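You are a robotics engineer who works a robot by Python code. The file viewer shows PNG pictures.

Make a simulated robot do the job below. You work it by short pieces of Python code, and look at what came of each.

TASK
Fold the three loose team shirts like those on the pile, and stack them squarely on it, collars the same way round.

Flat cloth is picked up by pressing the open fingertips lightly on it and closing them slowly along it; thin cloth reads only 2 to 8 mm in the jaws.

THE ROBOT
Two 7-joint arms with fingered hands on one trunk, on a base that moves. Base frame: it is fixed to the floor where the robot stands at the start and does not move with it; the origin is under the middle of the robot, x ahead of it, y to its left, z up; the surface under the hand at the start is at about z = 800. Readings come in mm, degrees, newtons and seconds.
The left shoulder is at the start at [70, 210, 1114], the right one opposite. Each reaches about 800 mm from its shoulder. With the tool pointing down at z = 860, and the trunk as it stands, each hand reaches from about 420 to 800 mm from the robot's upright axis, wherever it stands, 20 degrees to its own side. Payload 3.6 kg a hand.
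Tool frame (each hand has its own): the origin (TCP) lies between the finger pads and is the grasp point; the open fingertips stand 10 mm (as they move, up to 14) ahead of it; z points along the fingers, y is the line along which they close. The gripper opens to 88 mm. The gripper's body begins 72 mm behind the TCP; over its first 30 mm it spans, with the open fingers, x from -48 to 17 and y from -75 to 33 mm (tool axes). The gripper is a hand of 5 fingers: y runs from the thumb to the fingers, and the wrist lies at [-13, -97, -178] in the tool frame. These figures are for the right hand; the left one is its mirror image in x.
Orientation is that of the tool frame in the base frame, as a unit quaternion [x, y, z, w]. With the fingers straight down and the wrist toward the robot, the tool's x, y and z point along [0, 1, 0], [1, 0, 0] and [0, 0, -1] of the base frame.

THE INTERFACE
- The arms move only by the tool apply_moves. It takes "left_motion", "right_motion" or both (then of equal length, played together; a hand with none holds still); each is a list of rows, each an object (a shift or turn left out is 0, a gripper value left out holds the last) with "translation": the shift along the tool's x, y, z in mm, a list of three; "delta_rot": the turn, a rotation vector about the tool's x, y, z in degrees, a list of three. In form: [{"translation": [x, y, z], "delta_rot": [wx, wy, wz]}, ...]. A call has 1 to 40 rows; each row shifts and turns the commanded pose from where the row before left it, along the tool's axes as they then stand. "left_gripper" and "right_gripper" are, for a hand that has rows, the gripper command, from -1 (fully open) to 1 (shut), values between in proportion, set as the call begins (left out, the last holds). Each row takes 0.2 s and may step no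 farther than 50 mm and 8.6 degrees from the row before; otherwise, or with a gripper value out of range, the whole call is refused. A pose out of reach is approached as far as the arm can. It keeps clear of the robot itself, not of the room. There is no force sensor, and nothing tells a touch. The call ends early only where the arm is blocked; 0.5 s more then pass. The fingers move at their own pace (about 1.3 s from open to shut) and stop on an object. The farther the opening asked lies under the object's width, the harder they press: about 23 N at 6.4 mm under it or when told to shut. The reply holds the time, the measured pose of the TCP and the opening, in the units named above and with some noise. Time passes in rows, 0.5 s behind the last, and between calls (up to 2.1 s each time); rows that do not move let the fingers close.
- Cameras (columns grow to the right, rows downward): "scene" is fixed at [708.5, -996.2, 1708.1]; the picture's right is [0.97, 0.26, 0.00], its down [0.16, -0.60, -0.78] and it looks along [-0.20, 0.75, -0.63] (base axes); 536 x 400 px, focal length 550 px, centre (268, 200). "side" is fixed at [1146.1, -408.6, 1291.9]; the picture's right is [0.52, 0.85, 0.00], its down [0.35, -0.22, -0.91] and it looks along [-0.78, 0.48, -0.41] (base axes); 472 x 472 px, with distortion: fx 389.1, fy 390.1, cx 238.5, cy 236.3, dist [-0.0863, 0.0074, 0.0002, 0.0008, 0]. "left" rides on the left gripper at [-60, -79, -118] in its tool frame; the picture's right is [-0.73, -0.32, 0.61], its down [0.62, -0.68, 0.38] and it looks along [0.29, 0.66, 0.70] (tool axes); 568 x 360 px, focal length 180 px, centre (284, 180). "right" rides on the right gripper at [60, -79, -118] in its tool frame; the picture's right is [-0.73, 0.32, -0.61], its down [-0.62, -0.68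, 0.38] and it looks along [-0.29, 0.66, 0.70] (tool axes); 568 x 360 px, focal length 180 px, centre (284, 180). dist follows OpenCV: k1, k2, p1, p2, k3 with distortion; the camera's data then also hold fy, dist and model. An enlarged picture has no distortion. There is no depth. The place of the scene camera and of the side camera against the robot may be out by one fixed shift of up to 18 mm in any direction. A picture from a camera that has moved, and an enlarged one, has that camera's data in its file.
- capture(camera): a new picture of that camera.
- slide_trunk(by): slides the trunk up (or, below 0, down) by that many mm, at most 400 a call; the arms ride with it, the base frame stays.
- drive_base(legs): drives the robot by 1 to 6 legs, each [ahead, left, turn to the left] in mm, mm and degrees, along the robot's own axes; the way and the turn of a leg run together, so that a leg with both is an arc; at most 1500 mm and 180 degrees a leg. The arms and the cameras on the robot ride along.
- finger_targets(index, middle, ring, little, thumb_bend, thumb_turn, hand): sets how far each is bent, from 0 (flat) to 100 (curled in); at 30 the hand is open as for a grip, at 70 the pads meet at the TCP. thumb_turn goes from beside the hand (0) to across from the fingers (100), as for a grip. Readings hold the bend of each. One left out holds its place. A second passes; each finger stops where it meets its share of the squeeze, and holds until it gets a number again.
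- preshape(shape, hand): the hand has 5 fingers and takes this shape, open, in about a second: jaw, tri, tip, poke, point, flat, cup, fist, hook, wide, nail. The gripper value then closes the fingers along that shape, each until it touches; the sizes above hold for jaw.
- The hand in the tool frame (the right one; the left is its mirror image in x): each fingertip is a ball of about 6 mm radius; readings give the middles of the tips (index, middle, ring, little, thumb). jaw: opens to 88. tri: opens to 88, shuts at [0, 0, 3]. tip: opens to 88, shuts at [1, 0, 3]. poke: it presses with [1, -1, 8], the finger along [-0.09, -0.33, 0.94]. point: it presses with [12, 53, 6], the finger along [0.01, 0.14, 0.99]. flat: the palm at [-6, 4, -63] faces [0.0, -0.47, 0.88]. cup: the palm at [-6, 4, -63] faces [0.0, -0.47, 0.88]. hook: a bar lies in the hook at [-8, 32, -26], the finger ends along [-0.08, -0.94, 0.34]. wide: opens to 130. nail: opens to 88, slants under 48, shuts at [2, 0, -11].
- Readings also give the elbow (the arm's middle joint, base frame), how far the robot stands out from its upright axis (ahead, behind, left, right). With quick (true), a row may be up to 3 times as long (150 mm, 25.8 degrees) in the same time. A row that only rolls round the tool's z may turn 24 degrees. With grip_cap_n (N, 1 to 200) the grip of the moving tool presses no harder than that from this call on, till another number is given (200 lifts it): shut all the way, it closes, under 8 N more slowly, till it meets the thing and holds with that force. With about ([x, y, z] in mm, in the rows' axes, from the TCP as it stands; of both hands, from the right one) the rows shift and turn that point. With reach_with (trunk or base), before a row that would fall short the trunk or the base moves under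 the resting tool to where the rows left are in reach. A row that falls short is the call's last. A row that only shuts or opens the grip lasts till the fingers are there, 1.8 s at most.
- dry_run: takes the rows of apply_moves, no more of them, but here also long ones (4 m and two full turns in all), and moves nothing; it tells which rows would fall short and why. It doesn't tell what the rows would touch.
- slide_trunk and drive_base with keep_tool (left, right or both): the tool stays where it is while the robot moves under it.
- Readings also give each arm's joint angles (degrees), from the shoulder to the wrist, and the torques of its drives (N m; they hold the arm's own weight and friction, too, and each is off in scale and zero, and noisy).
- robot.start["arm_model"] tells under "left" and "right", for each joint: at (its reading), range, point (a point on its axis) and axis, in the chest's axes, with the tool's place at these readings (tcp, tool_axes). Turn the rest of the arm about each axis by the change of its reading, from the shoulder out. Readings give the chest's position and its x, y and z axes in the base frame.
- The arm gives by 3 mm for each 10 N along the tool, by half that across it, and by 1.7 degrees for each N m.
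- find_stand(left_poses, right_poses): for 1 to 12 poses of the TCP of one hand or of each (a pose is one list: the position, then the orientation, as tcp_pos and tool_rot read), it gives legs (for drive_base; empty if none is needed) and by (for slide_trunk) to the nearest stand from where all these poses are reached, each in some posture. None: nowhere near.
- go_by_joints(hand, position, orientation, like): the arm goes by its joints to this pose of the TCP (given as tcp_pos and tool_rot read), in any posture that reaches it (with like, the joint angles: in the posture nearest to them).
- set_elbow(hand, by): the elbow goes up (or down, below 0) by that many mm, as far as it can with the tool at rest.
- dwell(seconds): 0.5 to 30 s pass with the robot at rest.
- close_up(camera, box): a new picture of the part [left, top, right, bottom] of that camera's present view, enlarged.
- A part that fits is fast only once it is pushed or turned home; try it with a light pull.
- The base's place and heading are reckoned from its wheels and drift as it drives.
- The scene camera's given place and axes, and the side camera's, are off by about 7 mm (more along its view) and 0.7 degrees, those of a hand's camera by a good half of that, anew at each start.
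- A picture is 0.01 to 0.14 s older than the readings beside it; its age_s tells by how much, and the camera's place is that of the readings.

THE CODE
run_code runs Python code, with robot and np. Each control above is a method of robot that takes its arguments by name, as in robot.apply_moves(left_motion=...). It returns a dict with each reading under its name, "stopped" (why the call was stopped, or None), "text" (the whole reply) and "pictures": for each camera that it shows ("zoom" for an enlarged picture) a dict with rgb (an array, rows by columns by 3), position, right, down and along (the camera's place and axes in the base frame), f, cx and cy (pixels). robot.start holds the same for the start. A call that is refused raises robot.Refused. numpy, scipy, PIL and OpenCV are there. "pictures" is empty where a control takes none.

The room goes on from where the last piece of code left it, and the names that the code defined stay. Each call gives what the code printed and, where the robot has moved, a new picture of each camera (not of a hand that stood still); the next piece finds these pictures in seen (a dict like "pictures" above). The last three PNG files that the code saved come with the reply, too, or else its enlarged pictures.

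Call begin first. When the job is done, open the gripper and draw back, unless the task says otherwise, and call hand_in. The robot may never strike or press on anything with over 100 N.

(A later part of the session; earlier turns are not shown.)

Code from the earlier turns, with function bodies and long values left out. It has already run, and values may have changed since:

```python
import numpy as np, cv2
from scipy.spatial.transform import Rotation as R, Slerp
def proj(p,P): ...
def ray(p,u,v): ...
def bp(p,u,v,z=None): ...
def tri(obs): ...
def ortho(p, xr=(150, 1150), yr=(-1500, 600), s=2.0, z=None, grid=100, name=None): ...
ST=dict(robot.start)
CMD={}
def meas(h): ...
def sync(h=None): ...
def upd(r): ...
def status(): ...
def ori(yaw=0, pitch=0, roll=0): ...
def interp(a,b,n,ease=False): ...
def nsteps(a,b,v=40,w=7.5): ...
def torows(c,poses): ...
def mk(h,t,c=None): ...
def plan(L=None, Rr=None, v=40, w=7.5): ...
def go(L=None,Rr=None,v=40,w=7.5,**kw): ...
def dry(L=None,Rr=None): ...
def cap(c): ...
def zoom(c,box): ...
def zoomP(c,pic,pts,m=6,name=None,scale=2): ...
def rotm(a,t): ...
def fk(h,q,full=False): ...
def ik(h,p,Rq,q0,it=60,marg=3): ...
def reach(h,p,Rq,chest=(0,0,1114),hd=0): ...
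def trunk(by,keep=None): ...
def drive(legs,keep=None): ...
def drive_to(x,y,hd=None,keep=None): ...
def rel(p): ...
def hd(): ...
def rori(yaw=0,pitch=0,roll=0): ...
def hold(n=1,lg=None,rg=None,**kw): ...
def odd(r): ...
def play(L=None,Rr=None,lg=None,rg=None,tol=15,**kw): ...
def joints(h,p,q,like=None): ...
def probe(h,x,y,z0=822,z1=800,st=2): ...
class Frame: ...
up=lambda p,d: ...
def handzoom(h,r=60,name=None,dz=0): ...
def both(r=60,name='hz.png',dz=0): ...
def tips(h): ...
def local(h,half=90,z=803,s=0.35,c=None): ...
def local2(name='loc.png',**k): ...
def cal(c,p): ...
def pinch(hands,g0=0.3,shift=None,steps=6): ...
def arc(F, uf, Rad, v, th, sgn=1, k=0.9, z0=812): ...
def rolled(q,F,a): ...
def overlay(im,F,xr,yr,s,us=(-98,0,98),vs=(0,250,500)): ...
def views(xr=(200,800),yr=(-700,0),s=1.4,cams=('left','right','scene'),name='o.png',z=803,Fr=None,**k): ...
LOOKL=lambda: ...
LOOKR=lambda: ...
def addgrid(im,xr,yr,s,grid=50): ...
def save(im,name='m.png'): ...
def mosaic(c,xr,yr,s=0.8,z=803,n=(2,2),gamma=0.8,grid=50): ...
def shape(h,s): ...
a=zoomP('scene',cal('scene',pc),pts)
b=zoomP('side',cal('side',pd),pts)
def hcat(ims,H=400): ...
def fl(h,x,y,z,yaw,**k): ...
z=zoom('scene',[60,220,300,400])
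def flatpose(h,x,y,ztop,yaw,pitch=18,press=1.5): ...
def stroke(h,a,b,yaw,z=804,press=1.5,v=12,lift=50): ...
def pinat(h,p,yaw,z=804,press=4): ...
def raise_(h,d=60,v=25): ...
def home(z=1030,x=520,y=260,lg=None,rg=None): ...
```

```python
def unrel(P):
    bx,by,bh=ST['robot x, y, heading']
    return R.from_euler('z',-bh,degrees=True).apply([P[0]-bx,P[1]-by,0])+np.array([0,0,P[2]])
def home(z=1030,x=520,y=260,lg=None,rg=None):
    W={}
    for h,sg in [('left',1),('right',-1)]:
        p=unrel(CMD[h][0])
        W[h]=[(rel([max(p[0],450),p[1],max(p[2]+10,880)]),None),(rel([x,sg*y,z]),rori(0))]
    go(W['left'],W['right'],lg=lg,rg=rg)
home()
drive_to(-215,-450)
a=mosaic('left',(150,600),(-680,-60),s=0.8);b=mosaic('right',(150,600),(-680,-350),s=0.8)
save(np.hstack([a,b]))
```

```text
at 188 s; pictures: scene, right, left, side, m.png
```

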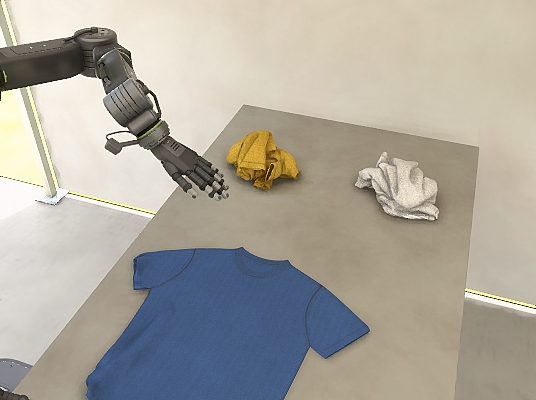

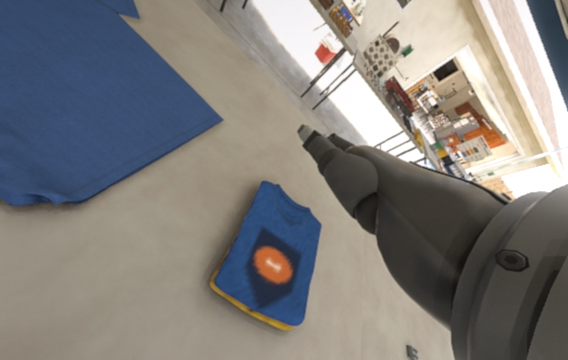

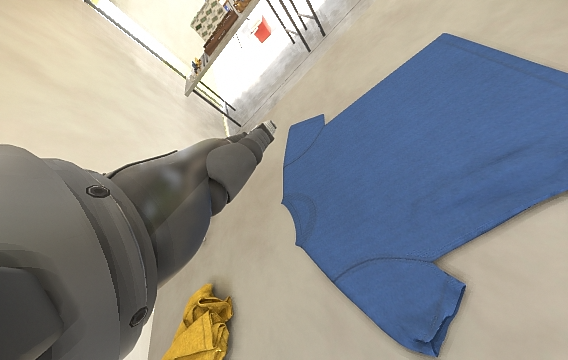

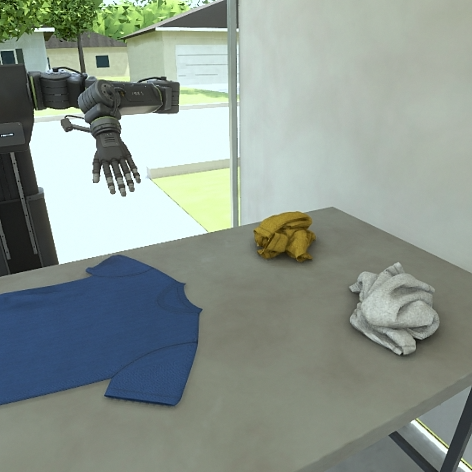

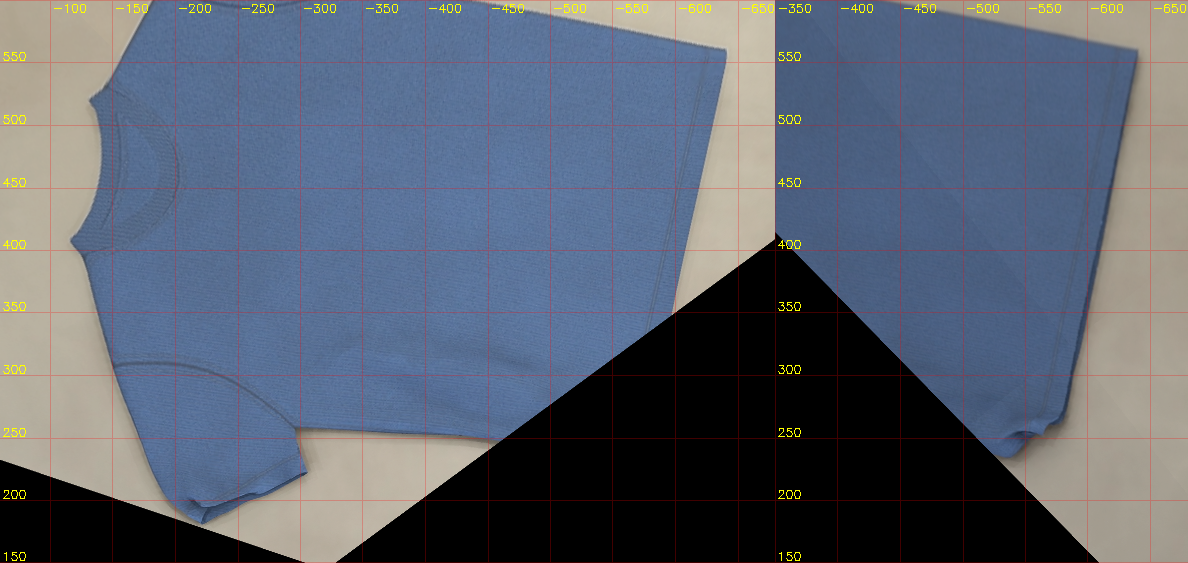

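```python
go(Rr=[([260,-620,900],rori(10,0))])
p=cap('right'); z=zoomP('right',p,[[200,-480,800],[310,-480,800],[310,-600,830],[200,-600,800]],name='z.png',scale=1.5)
```

```text
at 189 s; pictures: scene, right, side, z.png
```

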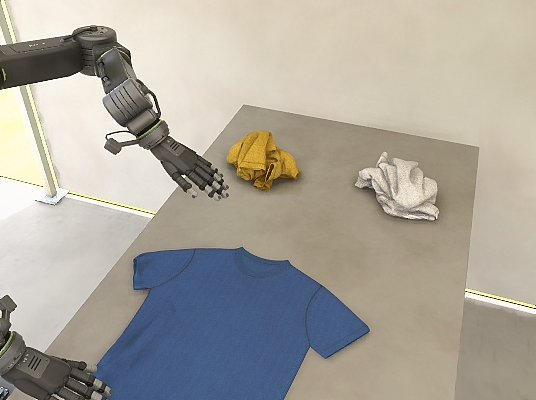

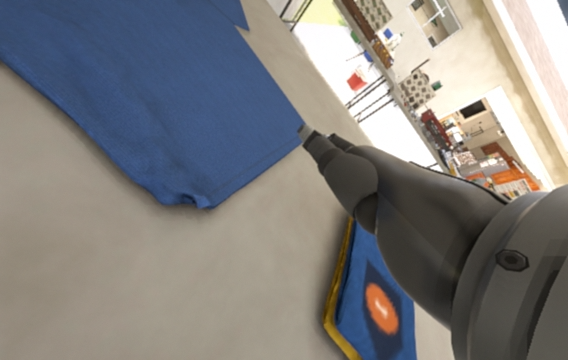

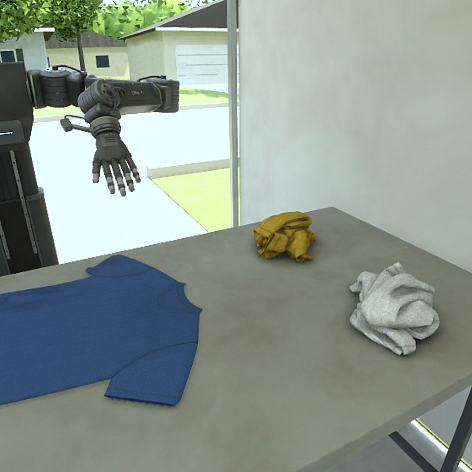

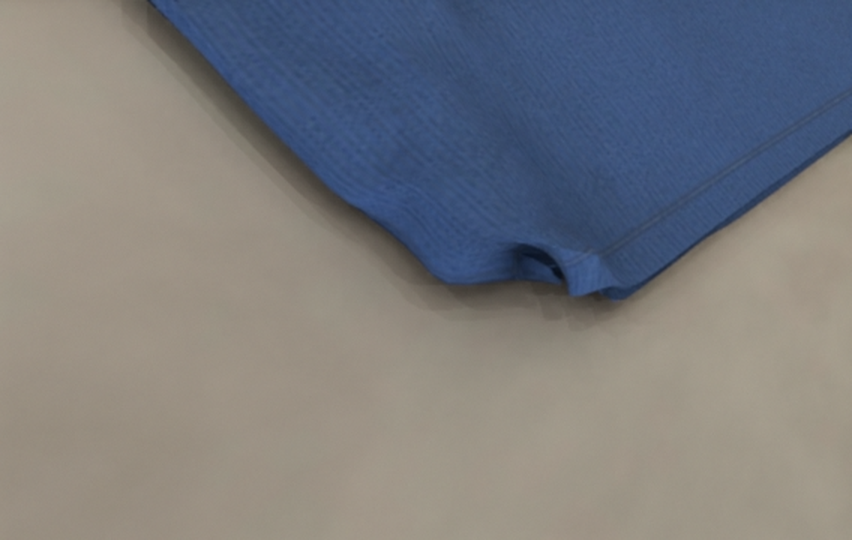

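```python
shape('left','jaw');shape('right','jaw')
F=Frame((468,-126),-10); uu=np.r_[F.u,0]; vv=np.r_[F.v,0]; q0=ori(-10,-4)
drive_to(-200,-385)
go([([208,-212,900],q0),[208,-212,835]],[([252,-535,900],q0),[252,-535,835]],lg=0.1,rg=0.1)
status(); local2(z=806)
```

```text
left [ 209.8 -210.2  836.9] err [1.8 1.8 1.9] rot err 0.1 gap 39.8 J [50.7, 64.4, -90.3, 128.8, 19.6, -62.7, 77.3]
right [ 251.5 -536.6  835.2] err [-0.5 -1.6  0.2] rot err 0.2 gap 39.7 J [77.0, 38.0, -113.9, 113.8, 30.4, -69.5, 102.4]
t 195.7 base [-199.7, -381.9, -4.6] chest [-198.1, -381.5, 1219.6]
at 196 s; pictures: scene, right, left, side, loc.png
```

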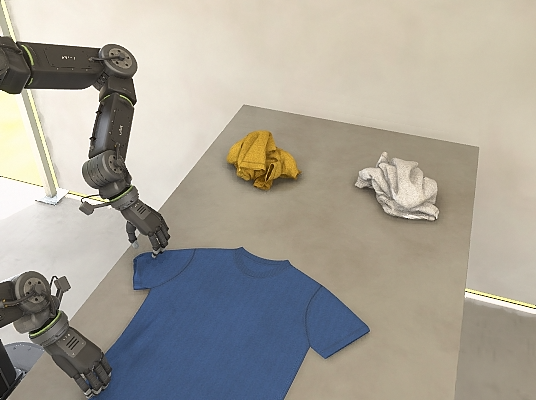

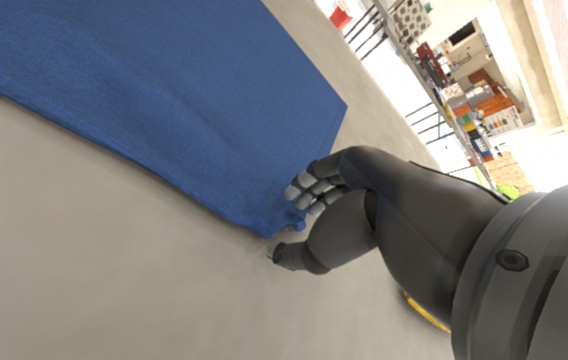

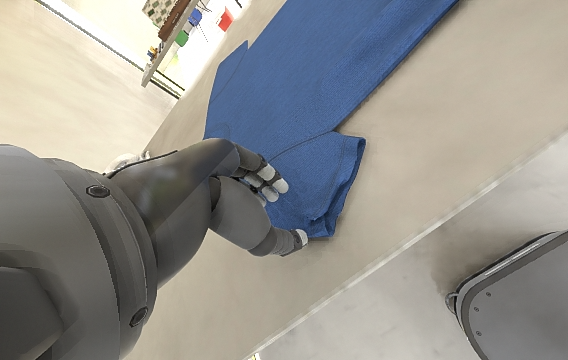

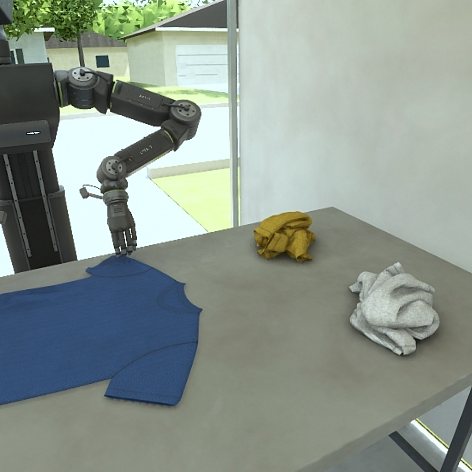

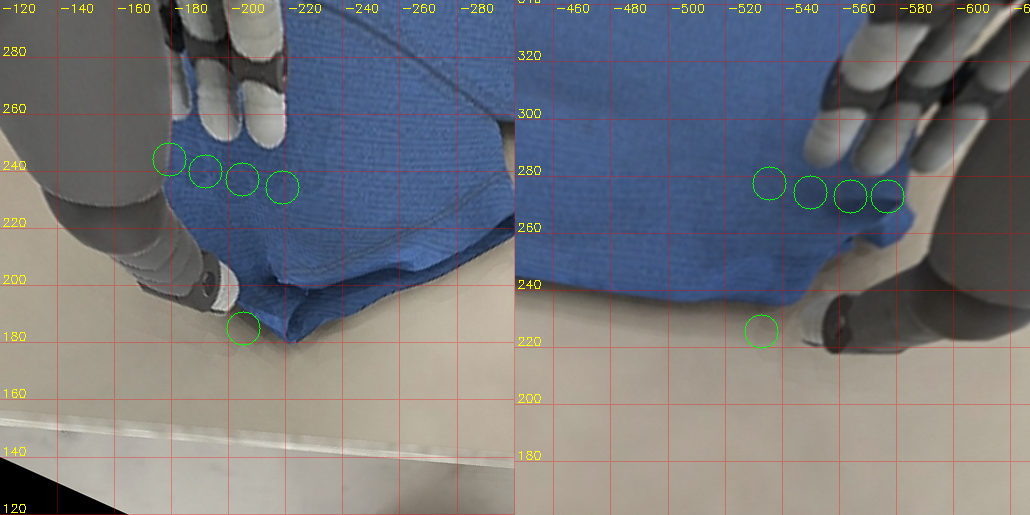

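```python
GL=np.array([198,-220,808.]);GR=np.array([248,-537,809.])
go([up(GL,20),GL],[up(GR,20),GR],v=8); print(tips('left').round(1),tips('right').round(1))
pinch(['left','right'],0.1,{'left':uu*20,'right':uu*20},steps=7); status()
a1,b1=both(50,'h1.png')
go([up(CMD['left'][0],35)+uu*6],[up(CMD['right'][0],25)+uu*5],v=8); status()
a2,b2=both(80,'h2.png')
```

```text
[[ 222.8 -229.   807.5]
 [ 224.1 -215.6  807.9]
 [ 228.4 -201.9  811. ]
 [ 232.5 -189.5  820.9]
 [ 173.3 -215.2  812.3]] [[ 274.7 -535.8  807.1]
 [ 271.2 -550.5  806.9]
 [ 269.9 -564.6  810.1]
 [ 269.6 -577.3  820.3]
 [ 222.2 -533.3  810.9]]
{'left': 1.7, 'right': 3.7}
left [ 218.4 -221.6  811. ] err [0.7 1.9 3. ] rot err 0.2 gap 1.7 J [48.3, 59.8, -90.1, 123.2, 17.2, -61.5, 78.0]
right [ 266.9 -540.3  812. ] err [-0.8  0.2  3. ] rot err 0.3 gap 3.7 J [74.0, 36.4, -113.4, 107.2, 28.9, -65.5, 100.8]
t 204.6 base [-199.6, -381.9, -4.6] chest [-198.9, -382.7, 1218.6]
left [ 223.5 -224.2  844.1] err [-0.1  0.3  1.1] rot err 0.2 gap 1.2 J [51.6, 61.4, -87.9, 127.3, 22.7, -65.0, 75.5]
right [ 272.5 -540.8  834.8] err [-0.1  0.5  0.8] rot err 0.3 gap 1.5 J [77.6, 37.5, -113.2, 109.7, 32.5, -66.7, 99.5]
t 207.3 base [-199.7, -381.9, -4.6] chest [-197.9, -382.6, 1217.1]
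at 208 s; pictures: scene, right, left, side, h1.png, h2.png
```

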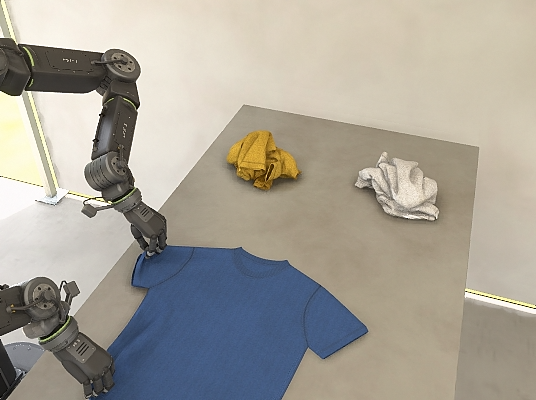

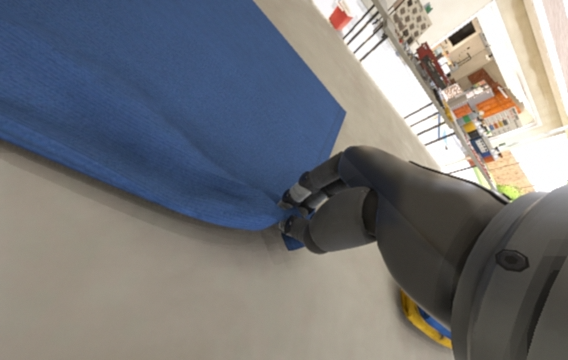

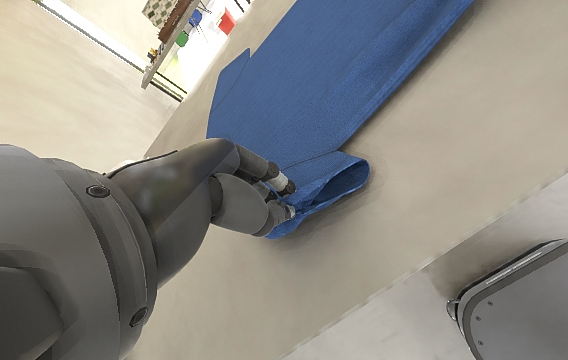

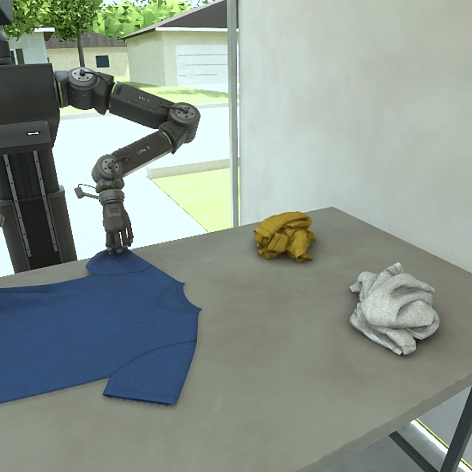

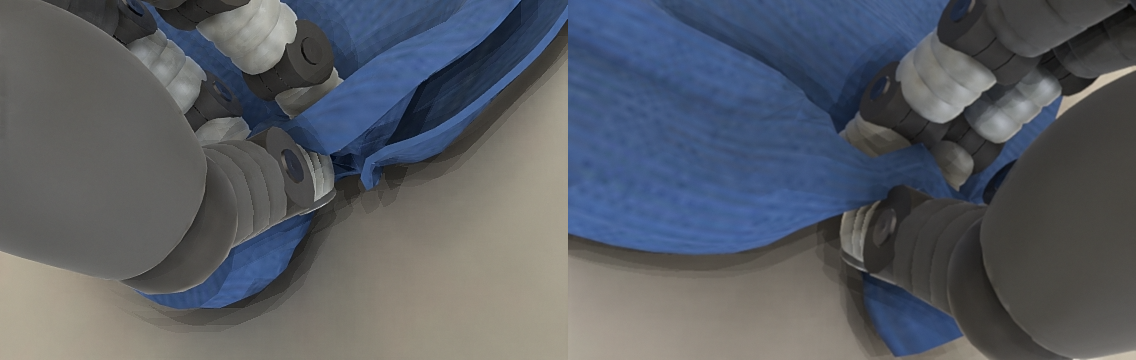

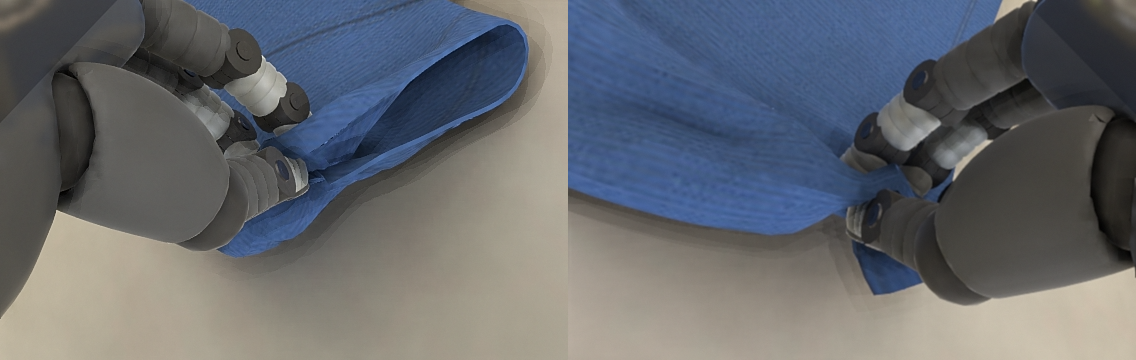

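```python
p=CMD['right'][0]
go(Rr=[p+[12,0,35]],v=10)
a=handzoom('right',110)
go(Rr=[p+[15,0,15],p+[8,0,-8]],v=8)
b=handzoom('right',110)
save(np.hstack([a['rgb'],b['rgb']]),'h1.png')
hold(2,rg=0.3);hold(2,rg=-0.3)
go(Rr=[up(CMD['right'][0],50),([260,-630,900],rori(10,0))],v=20)
save(mosaic('right',(170,400),(-650,-400),s=0.5,n=(1,1),grid=25))
```

```text
at 215 s; pictures: scene, right, side, h1.png, m.png
```

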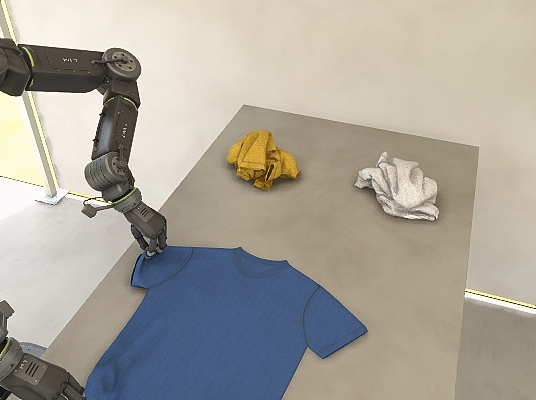

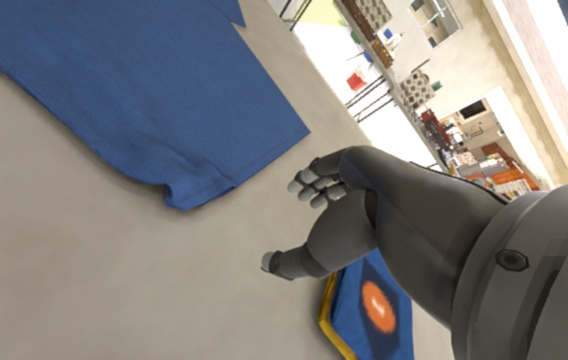

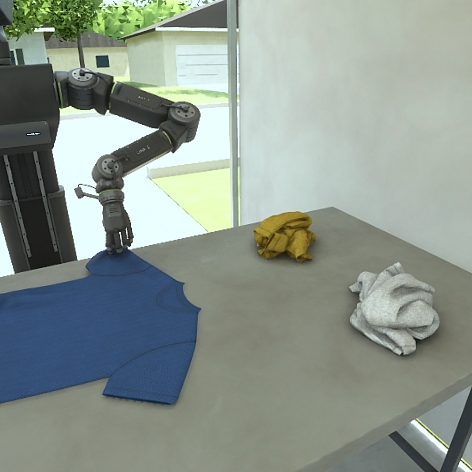

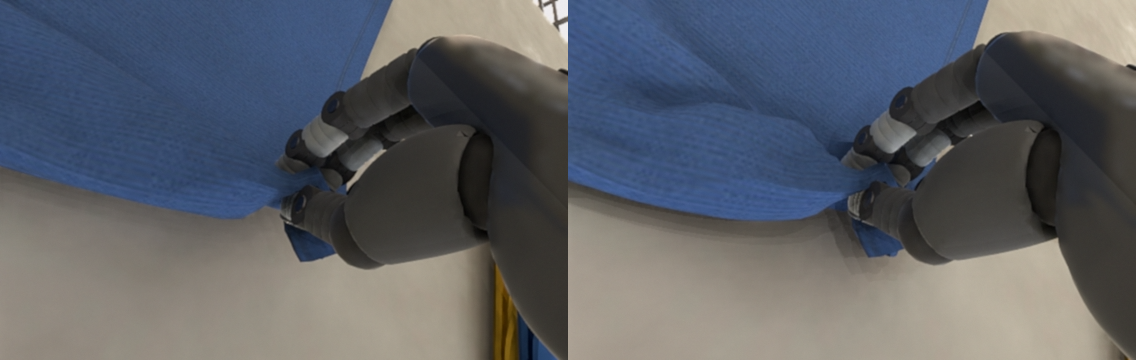

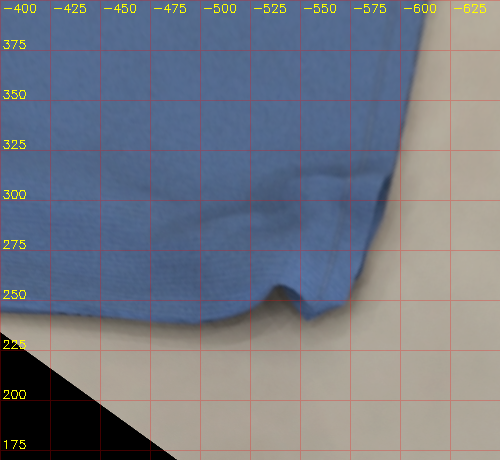

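```python
q0=ori(-10,0)
go(Rr=[([262,-545,860],q0)],rg=0.85); go(Rr=[[262,-545,817]],v=10)
go(Rr=[[305,-553,817]],v=6); a=handzoom('right',110)
go(Rr=[up(CMD['right'][0],50),([260,-630,900],rori(10,0))],v=20)
save(hcat([a['rgb'],mosaic('right',(170,400),(-650,-400),s=0.5,n=(1,1),grid=25)],460))
```

```text
at 223 s; pictures: scene, right, side, m.png
```

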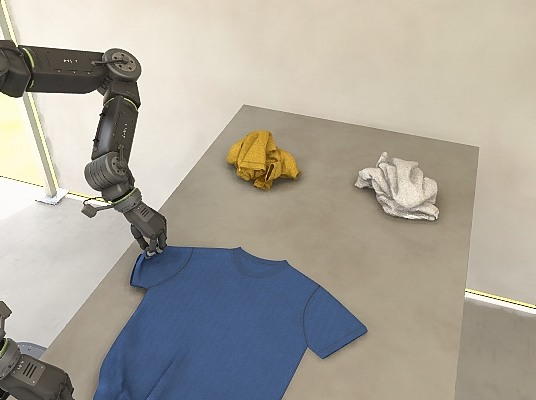

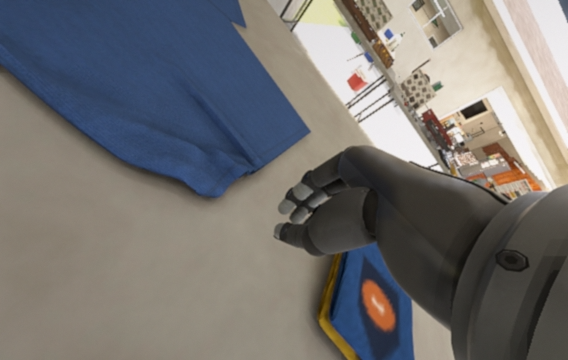

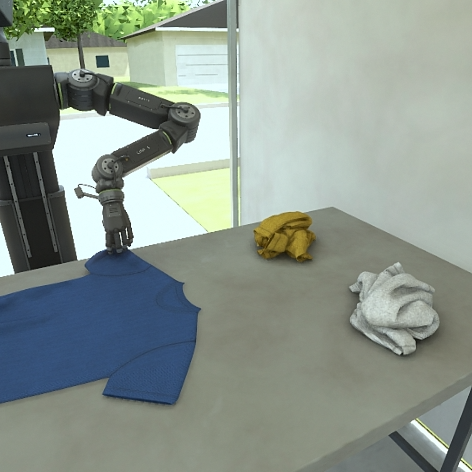

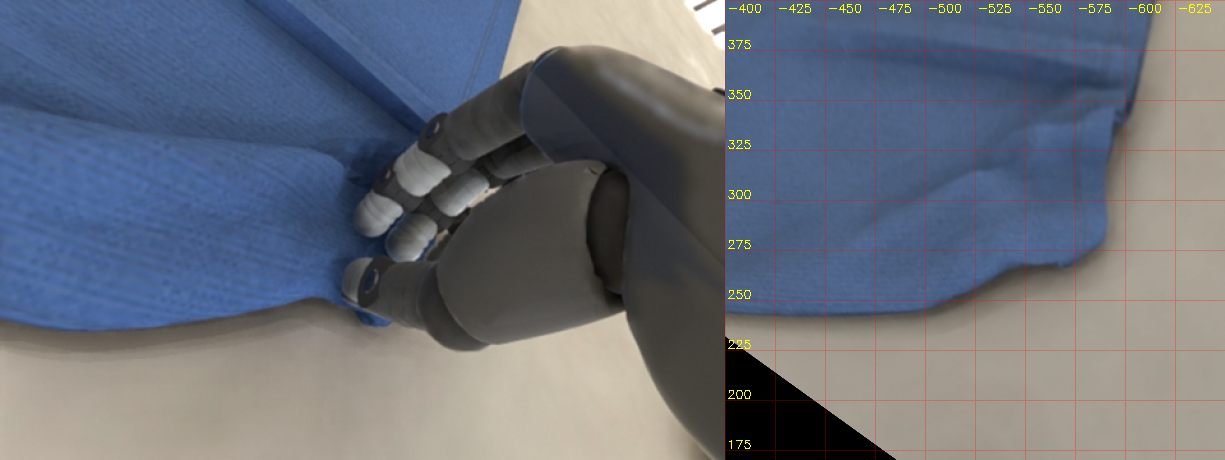

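```python
T=([370,-660,860],ori(80,25))
print(dry(Rr=[T])['text'][:200])
go(Rr=[([330,-660,920],ori(50,10)),T],rg=-1)
p=cap('right'); z=zoomP('right',p,[[240,-560,800],[400,-600,800],[400,-560,830],[240,-600,800]],name='z.png',scale=2)
```

```text
every row is in reach
right fingertips at the last pose, as now bent (base frame): [[367.0, -651.0, 861.0], [380.0, -653.0, 861.0], [394.0, -656.0, 864.0], [407.0, -661.0, 874.0], [369.0, -669.0, 852.
at 226 s; pictures: scene, right, side, z.png
```

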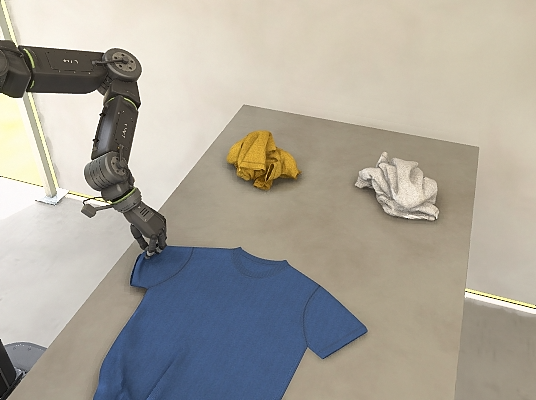

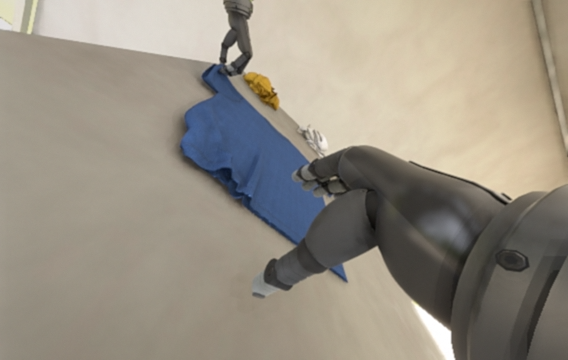

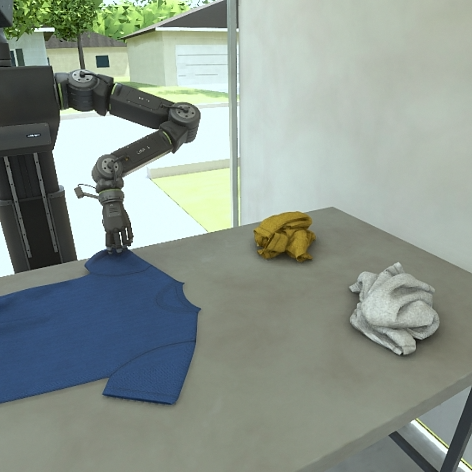

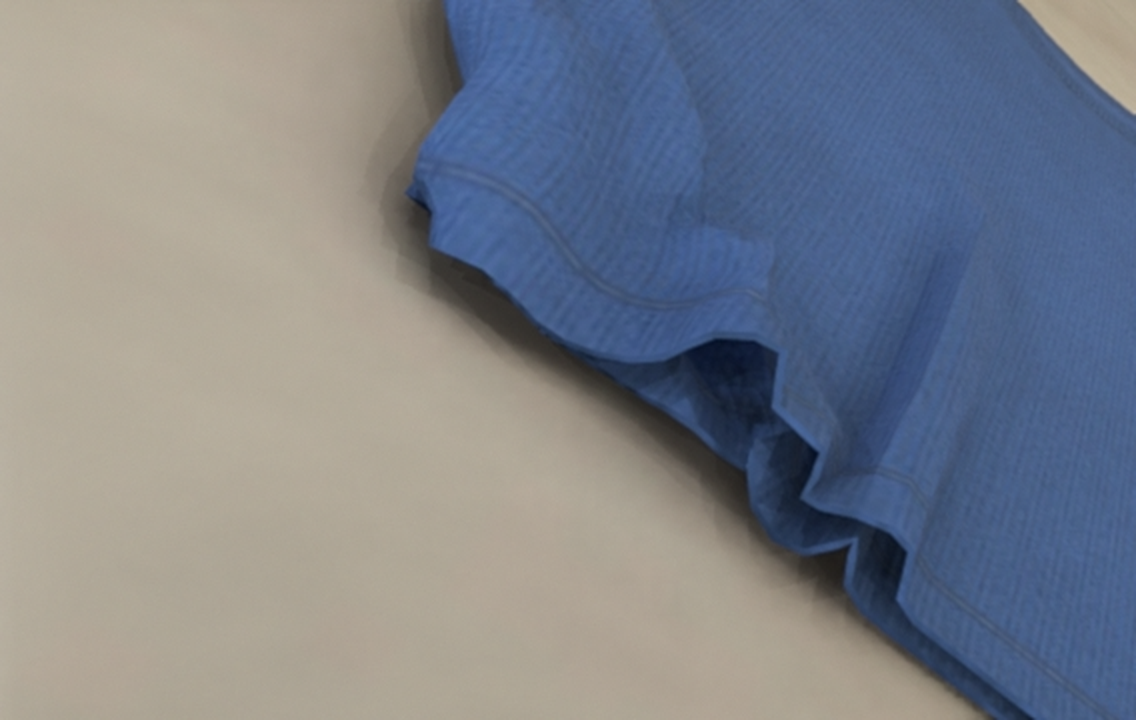

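```python
q0=ori(-10,5)
go(Rr=[([330,-640,920],ori(30,10)),([275,-560,860],q0)],rg=0.35)
go(Rr=[[274,-560,810]],v=10); print(tips('right').round(1))
pinch(['right'],0.35,{'right':uu*10},steps=4)
p=CMD['right'][0]
go(Rr=[p+[0,0,25],p+[-45,8,30]],v=8); a=handzoom('right',110)
go(Rr=[p+[-30,5,70]],v=8); b=handzoom('right',110)
save(np.hstack([a['rgb'],b['rgb']]),'h1.png'); status()
views(Fr=F)
```

```text
[[ 292.8 -558.9  810.1]
 [ 292.3 -573.4  809.6]
 [ 288.5 -586.6  814. ]
 [ 288.1 -599.5  824. ]
 [ 253.  -557.5  807.2]]
{'right': 1.6}
left [ 223.7 -224.4  844.3] err [0.1 0.1 1.3] rot err 0.1 gap 1.2 J [54.6, 61.8, -90.0, 128.2, 23.8, -65.2, 76.2]
right [ 254.  -558.4  879.3] err [ 0.2 -1.7 -0.7] rot err 0.3 gap 0.0 J [67.3, 47.3, -98.2, 124.0, 20.0, -78.9, 94.7]
t 239.5 base [-199.7, -381.9, -4.6] chest [-197.2, -382.9, 1212.5]
at 240 s; pictures: scene, right, side, h1.png, o.png
```

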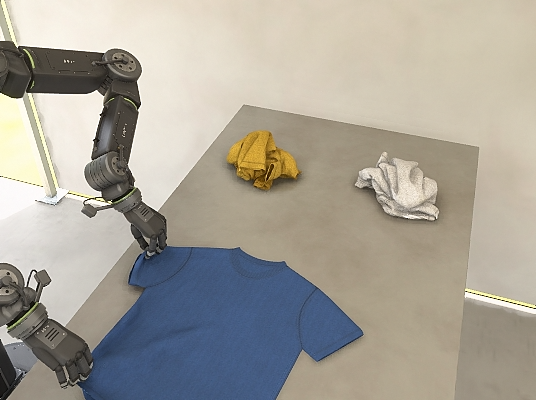

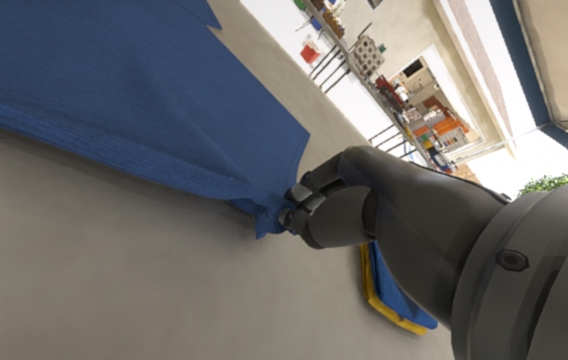

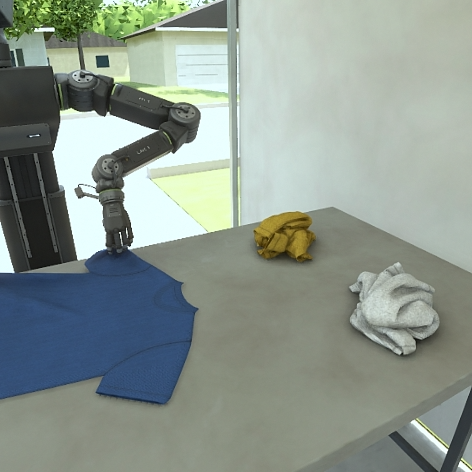

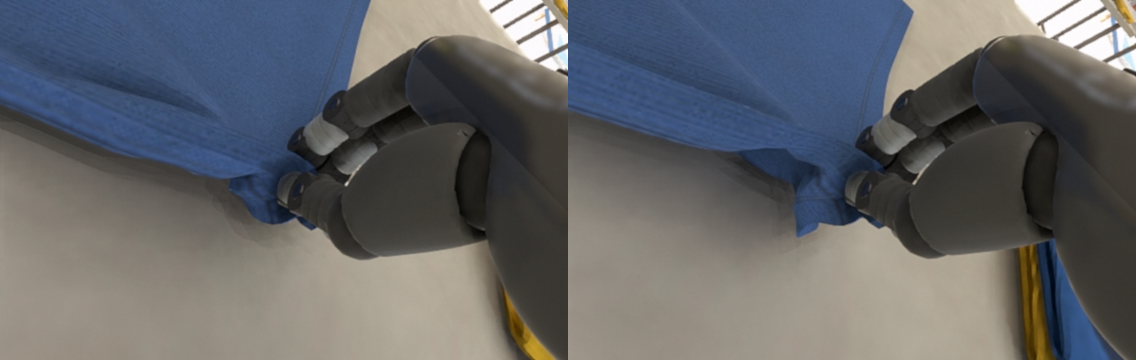

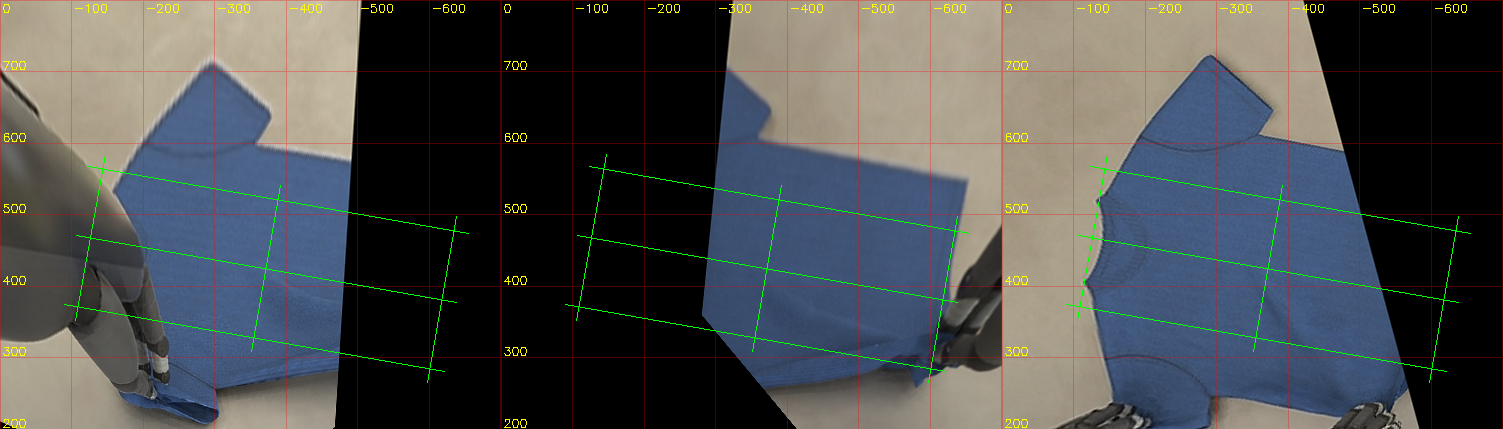

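```python
p=CMD['right'][0]
go(Rr=[p+[-8,0,-15],p+[2,-4,-35],p+[25,-10,-55]],v=8); a=handzoom('right',110)
hold(2,rg=0.3)
go(Rr=[up(CMD['right'][0],50),([250,-630,900],rori(10,0))],v=20)
save(hcat([a['rgb'],mosaic('right',(170,400),(-650,-400),s=0.5,n=(1,1),grid=25)],460))
```

```text
at 245 s; pictures: scene, right, side, m.png
```

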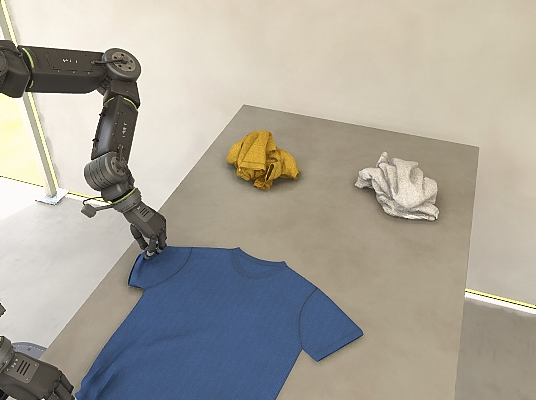

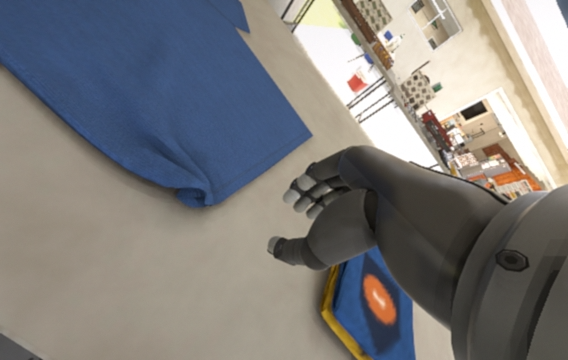

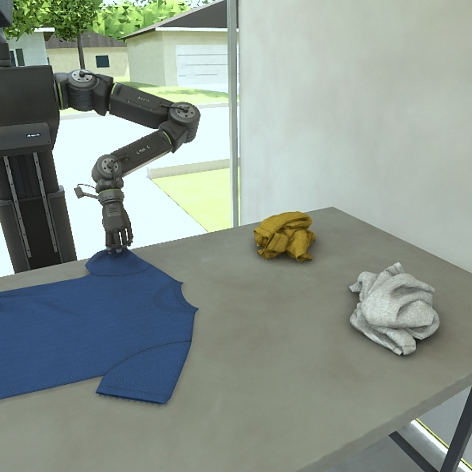

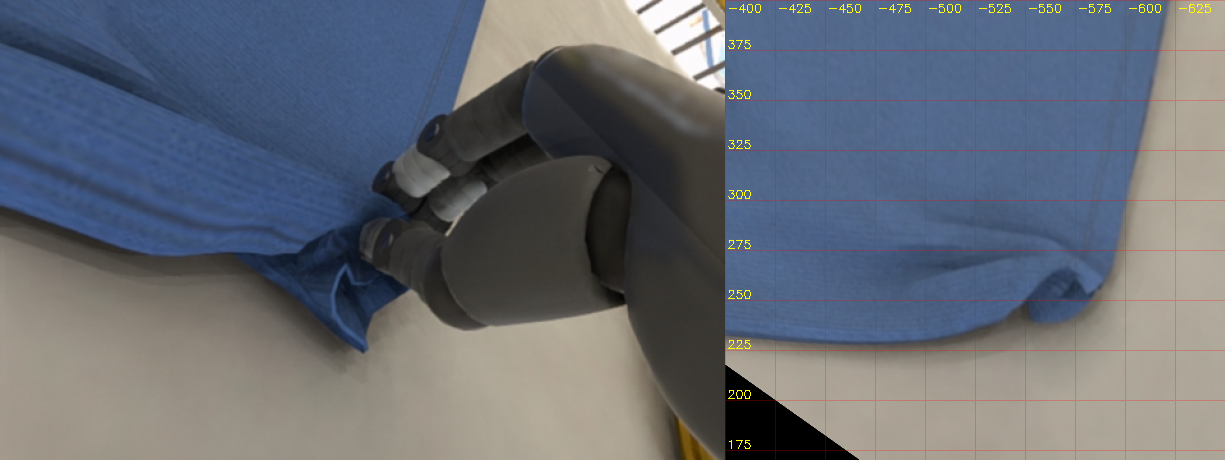

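```python
go(Rr=[([300,-650,900],ori(50,10)),([310,-640,860],ori(70,25))],rg=-1)
p=cap('right'); z1=zoomP('right',p,[[215,-520,800],[300,-600,800],[300,-520,830],[215,-600,800]])
go(Rr=[([300,-650,900],ori(50,10)),([220,-610,850],ori(0,25))])
p=cap('right'); z2=zoomP('right',p,[[215,-520,800],[300,-600,800],[300,-520,830],[215,-600,800]])
save(np.hstack([z1['rgb'],z2['rgb']]),'z.png')
```

```text
at 251 s; pictures: scene, right, side, z.png
```

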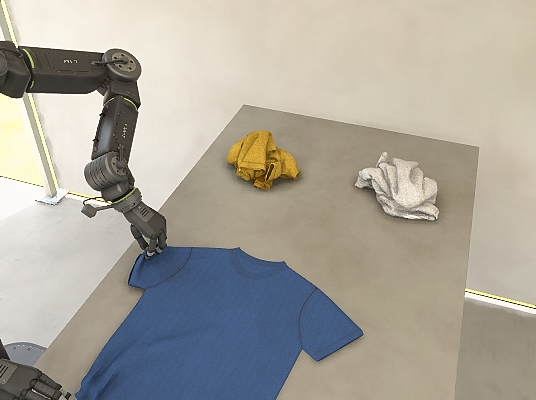

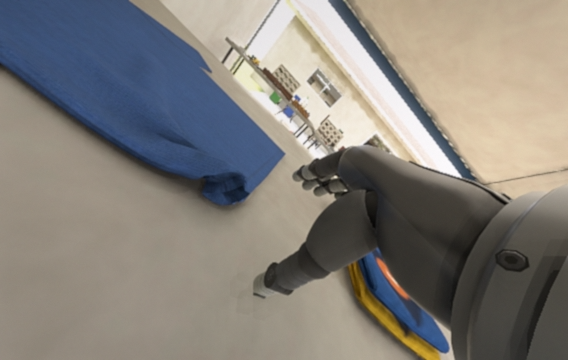

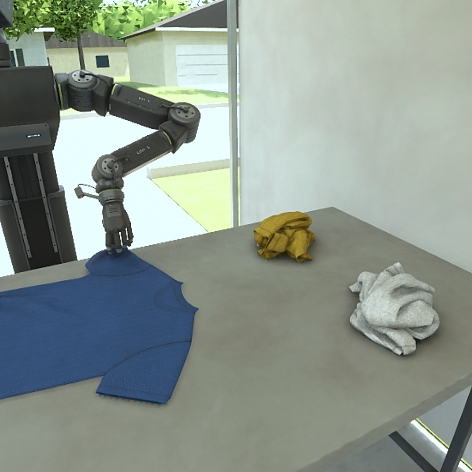

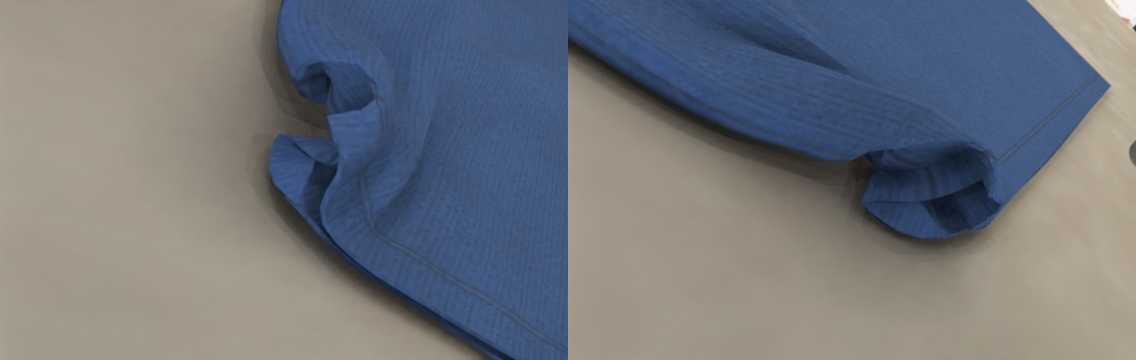

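```python
go([[205,-221,822]],v=10); hold(2,lg=0.2); go([[205,-221,870]],v=20)
home()
shape('left','flat');shape('right','flat'); upd(robot.dwell(seconds=1))
drive_to(-215,-470)
PN=fl('left',420,-545,804,-45,press=5)
W=[fl('right',310,-565,850,10),fl('right',310,-565,804,10),fl('right',170,-545,804,10)]
print(dry([PN]*3,W)['text'][:200]); print(ST['right_fingertips'])
```

```text
every row is in reach
left fingertips at the last pose, as now bent (base frame): [[400.0, -551.0, 808.0], [419.0, -545.0, 806.0], [427.0, -525.0, 808.0], [426.0, -498.0, 812.0], [356.0, -542.0, 815.0
[[10.0, 79.9, -21.0], [-9.4, 88.4, -16.1], [-26.8, 82.2, -20.5], [-45.9, 61.5, -27.9], [33.4, 48.1, -38.2]]
at 264 s; pictures: scene, right, left, side
```

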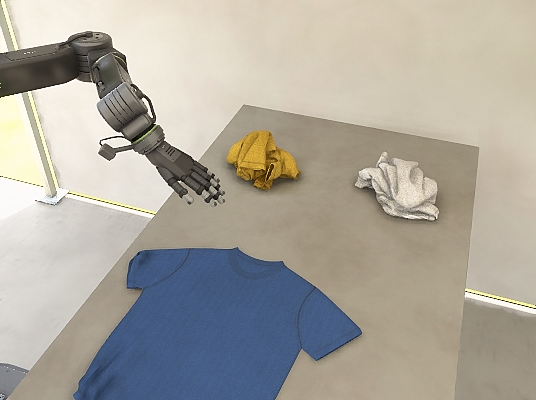

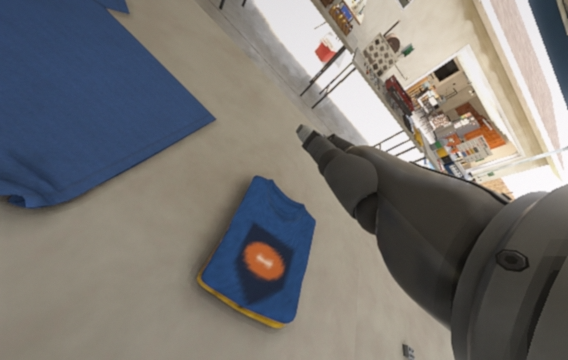

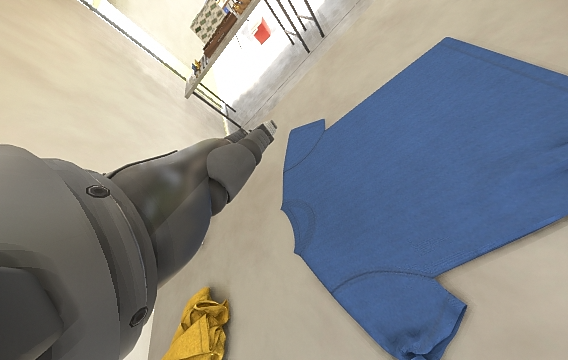

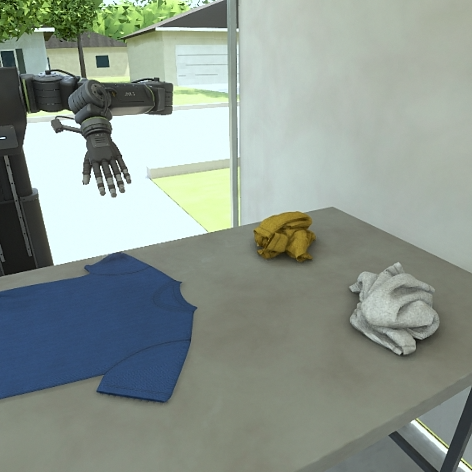

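```python
pinat('left',(430,-545),-45,press=6)
stroke('right',(300,-562),(165,-560),15,press=3,v=8)
stroke('right',(290,-510),(170,-540),15,press=3,v=8)
raise_('left'); home()
go(Rr=[([250,-630,930],rori(10,0))])
save(mosaic('right',(150,400),(-650,-400),s=0.5,n=(1,1),grid=25))
```

```text
pin err [-0.3 -1.7 -1. ]
stroke err [ 0.9  1.  -0.1] [-0.1  2.6  2.2]
stroke err [0.1 2.8 0.2] [-1.7  1.7  0.5]
at 290 s; pictures: scene, right, left, side, m.png
```

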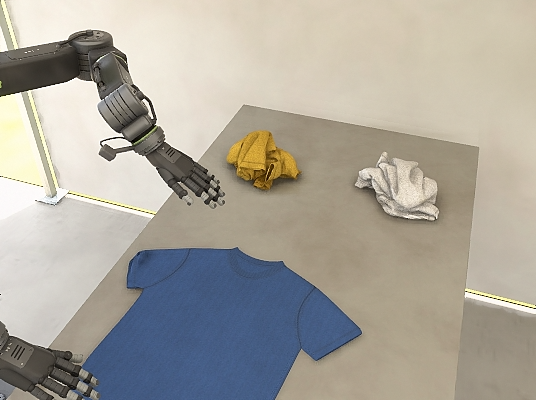

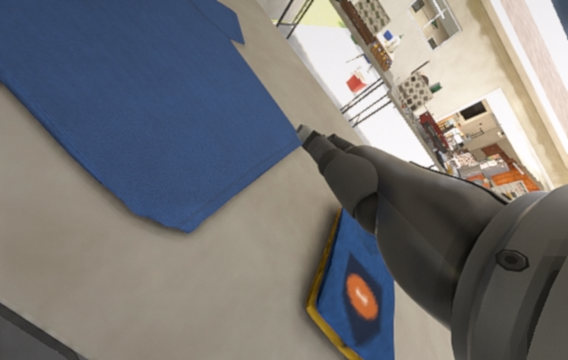

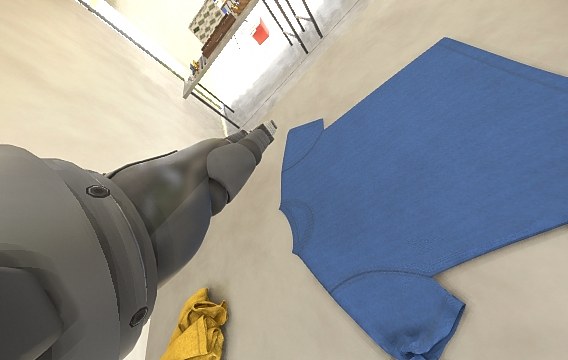

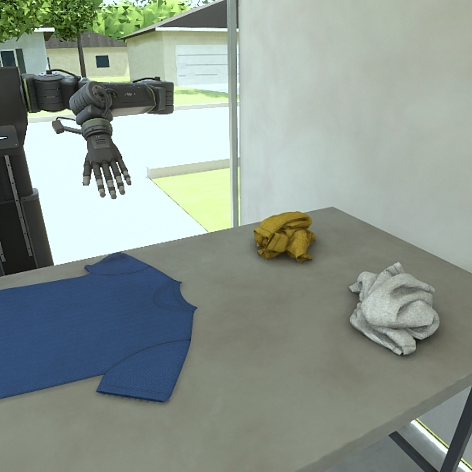

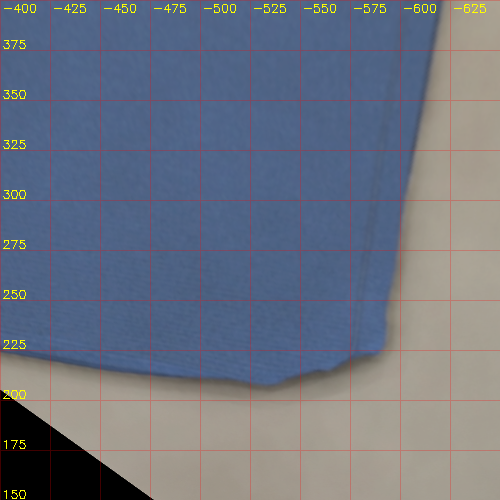

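```python
home(); shape('left','jaw');shape('right','jaw')
drive_to(-205,-390)
a=mosaic('left',(150,760),(-680,-60),s=1.0);save(a)
q0=ori(-10,5)
go([([205,-218,900],q0),[205,-218,840]],[([222,-552,900],q0),[222,-552,835]],lg=0.3,rg=0.45)
status(); local2(z=806)
```

```text
left [ 205.1 -220.3  841.4] err [ 0.1 -2.3  1.4] rot err 0.4 gap 31.4 J [51.4, 65.7, -95.4, 132.6, 5.1, -63.2, 85.8]
right [ 220.5 -553.7  834.6] err [-1.5 -1.7 -0.4] rot err 0.3 gap 23.4 J [74.9, 42.2, -118.1, 123.5, 13.9, -76.7, 111.2]
t 297.7 base [-202.9, -388.9, -4.4] chest [-201.3, -388.2, 1214.0]
at 298 s; pictures: scene, right, left, side, m.png, loc.png
```

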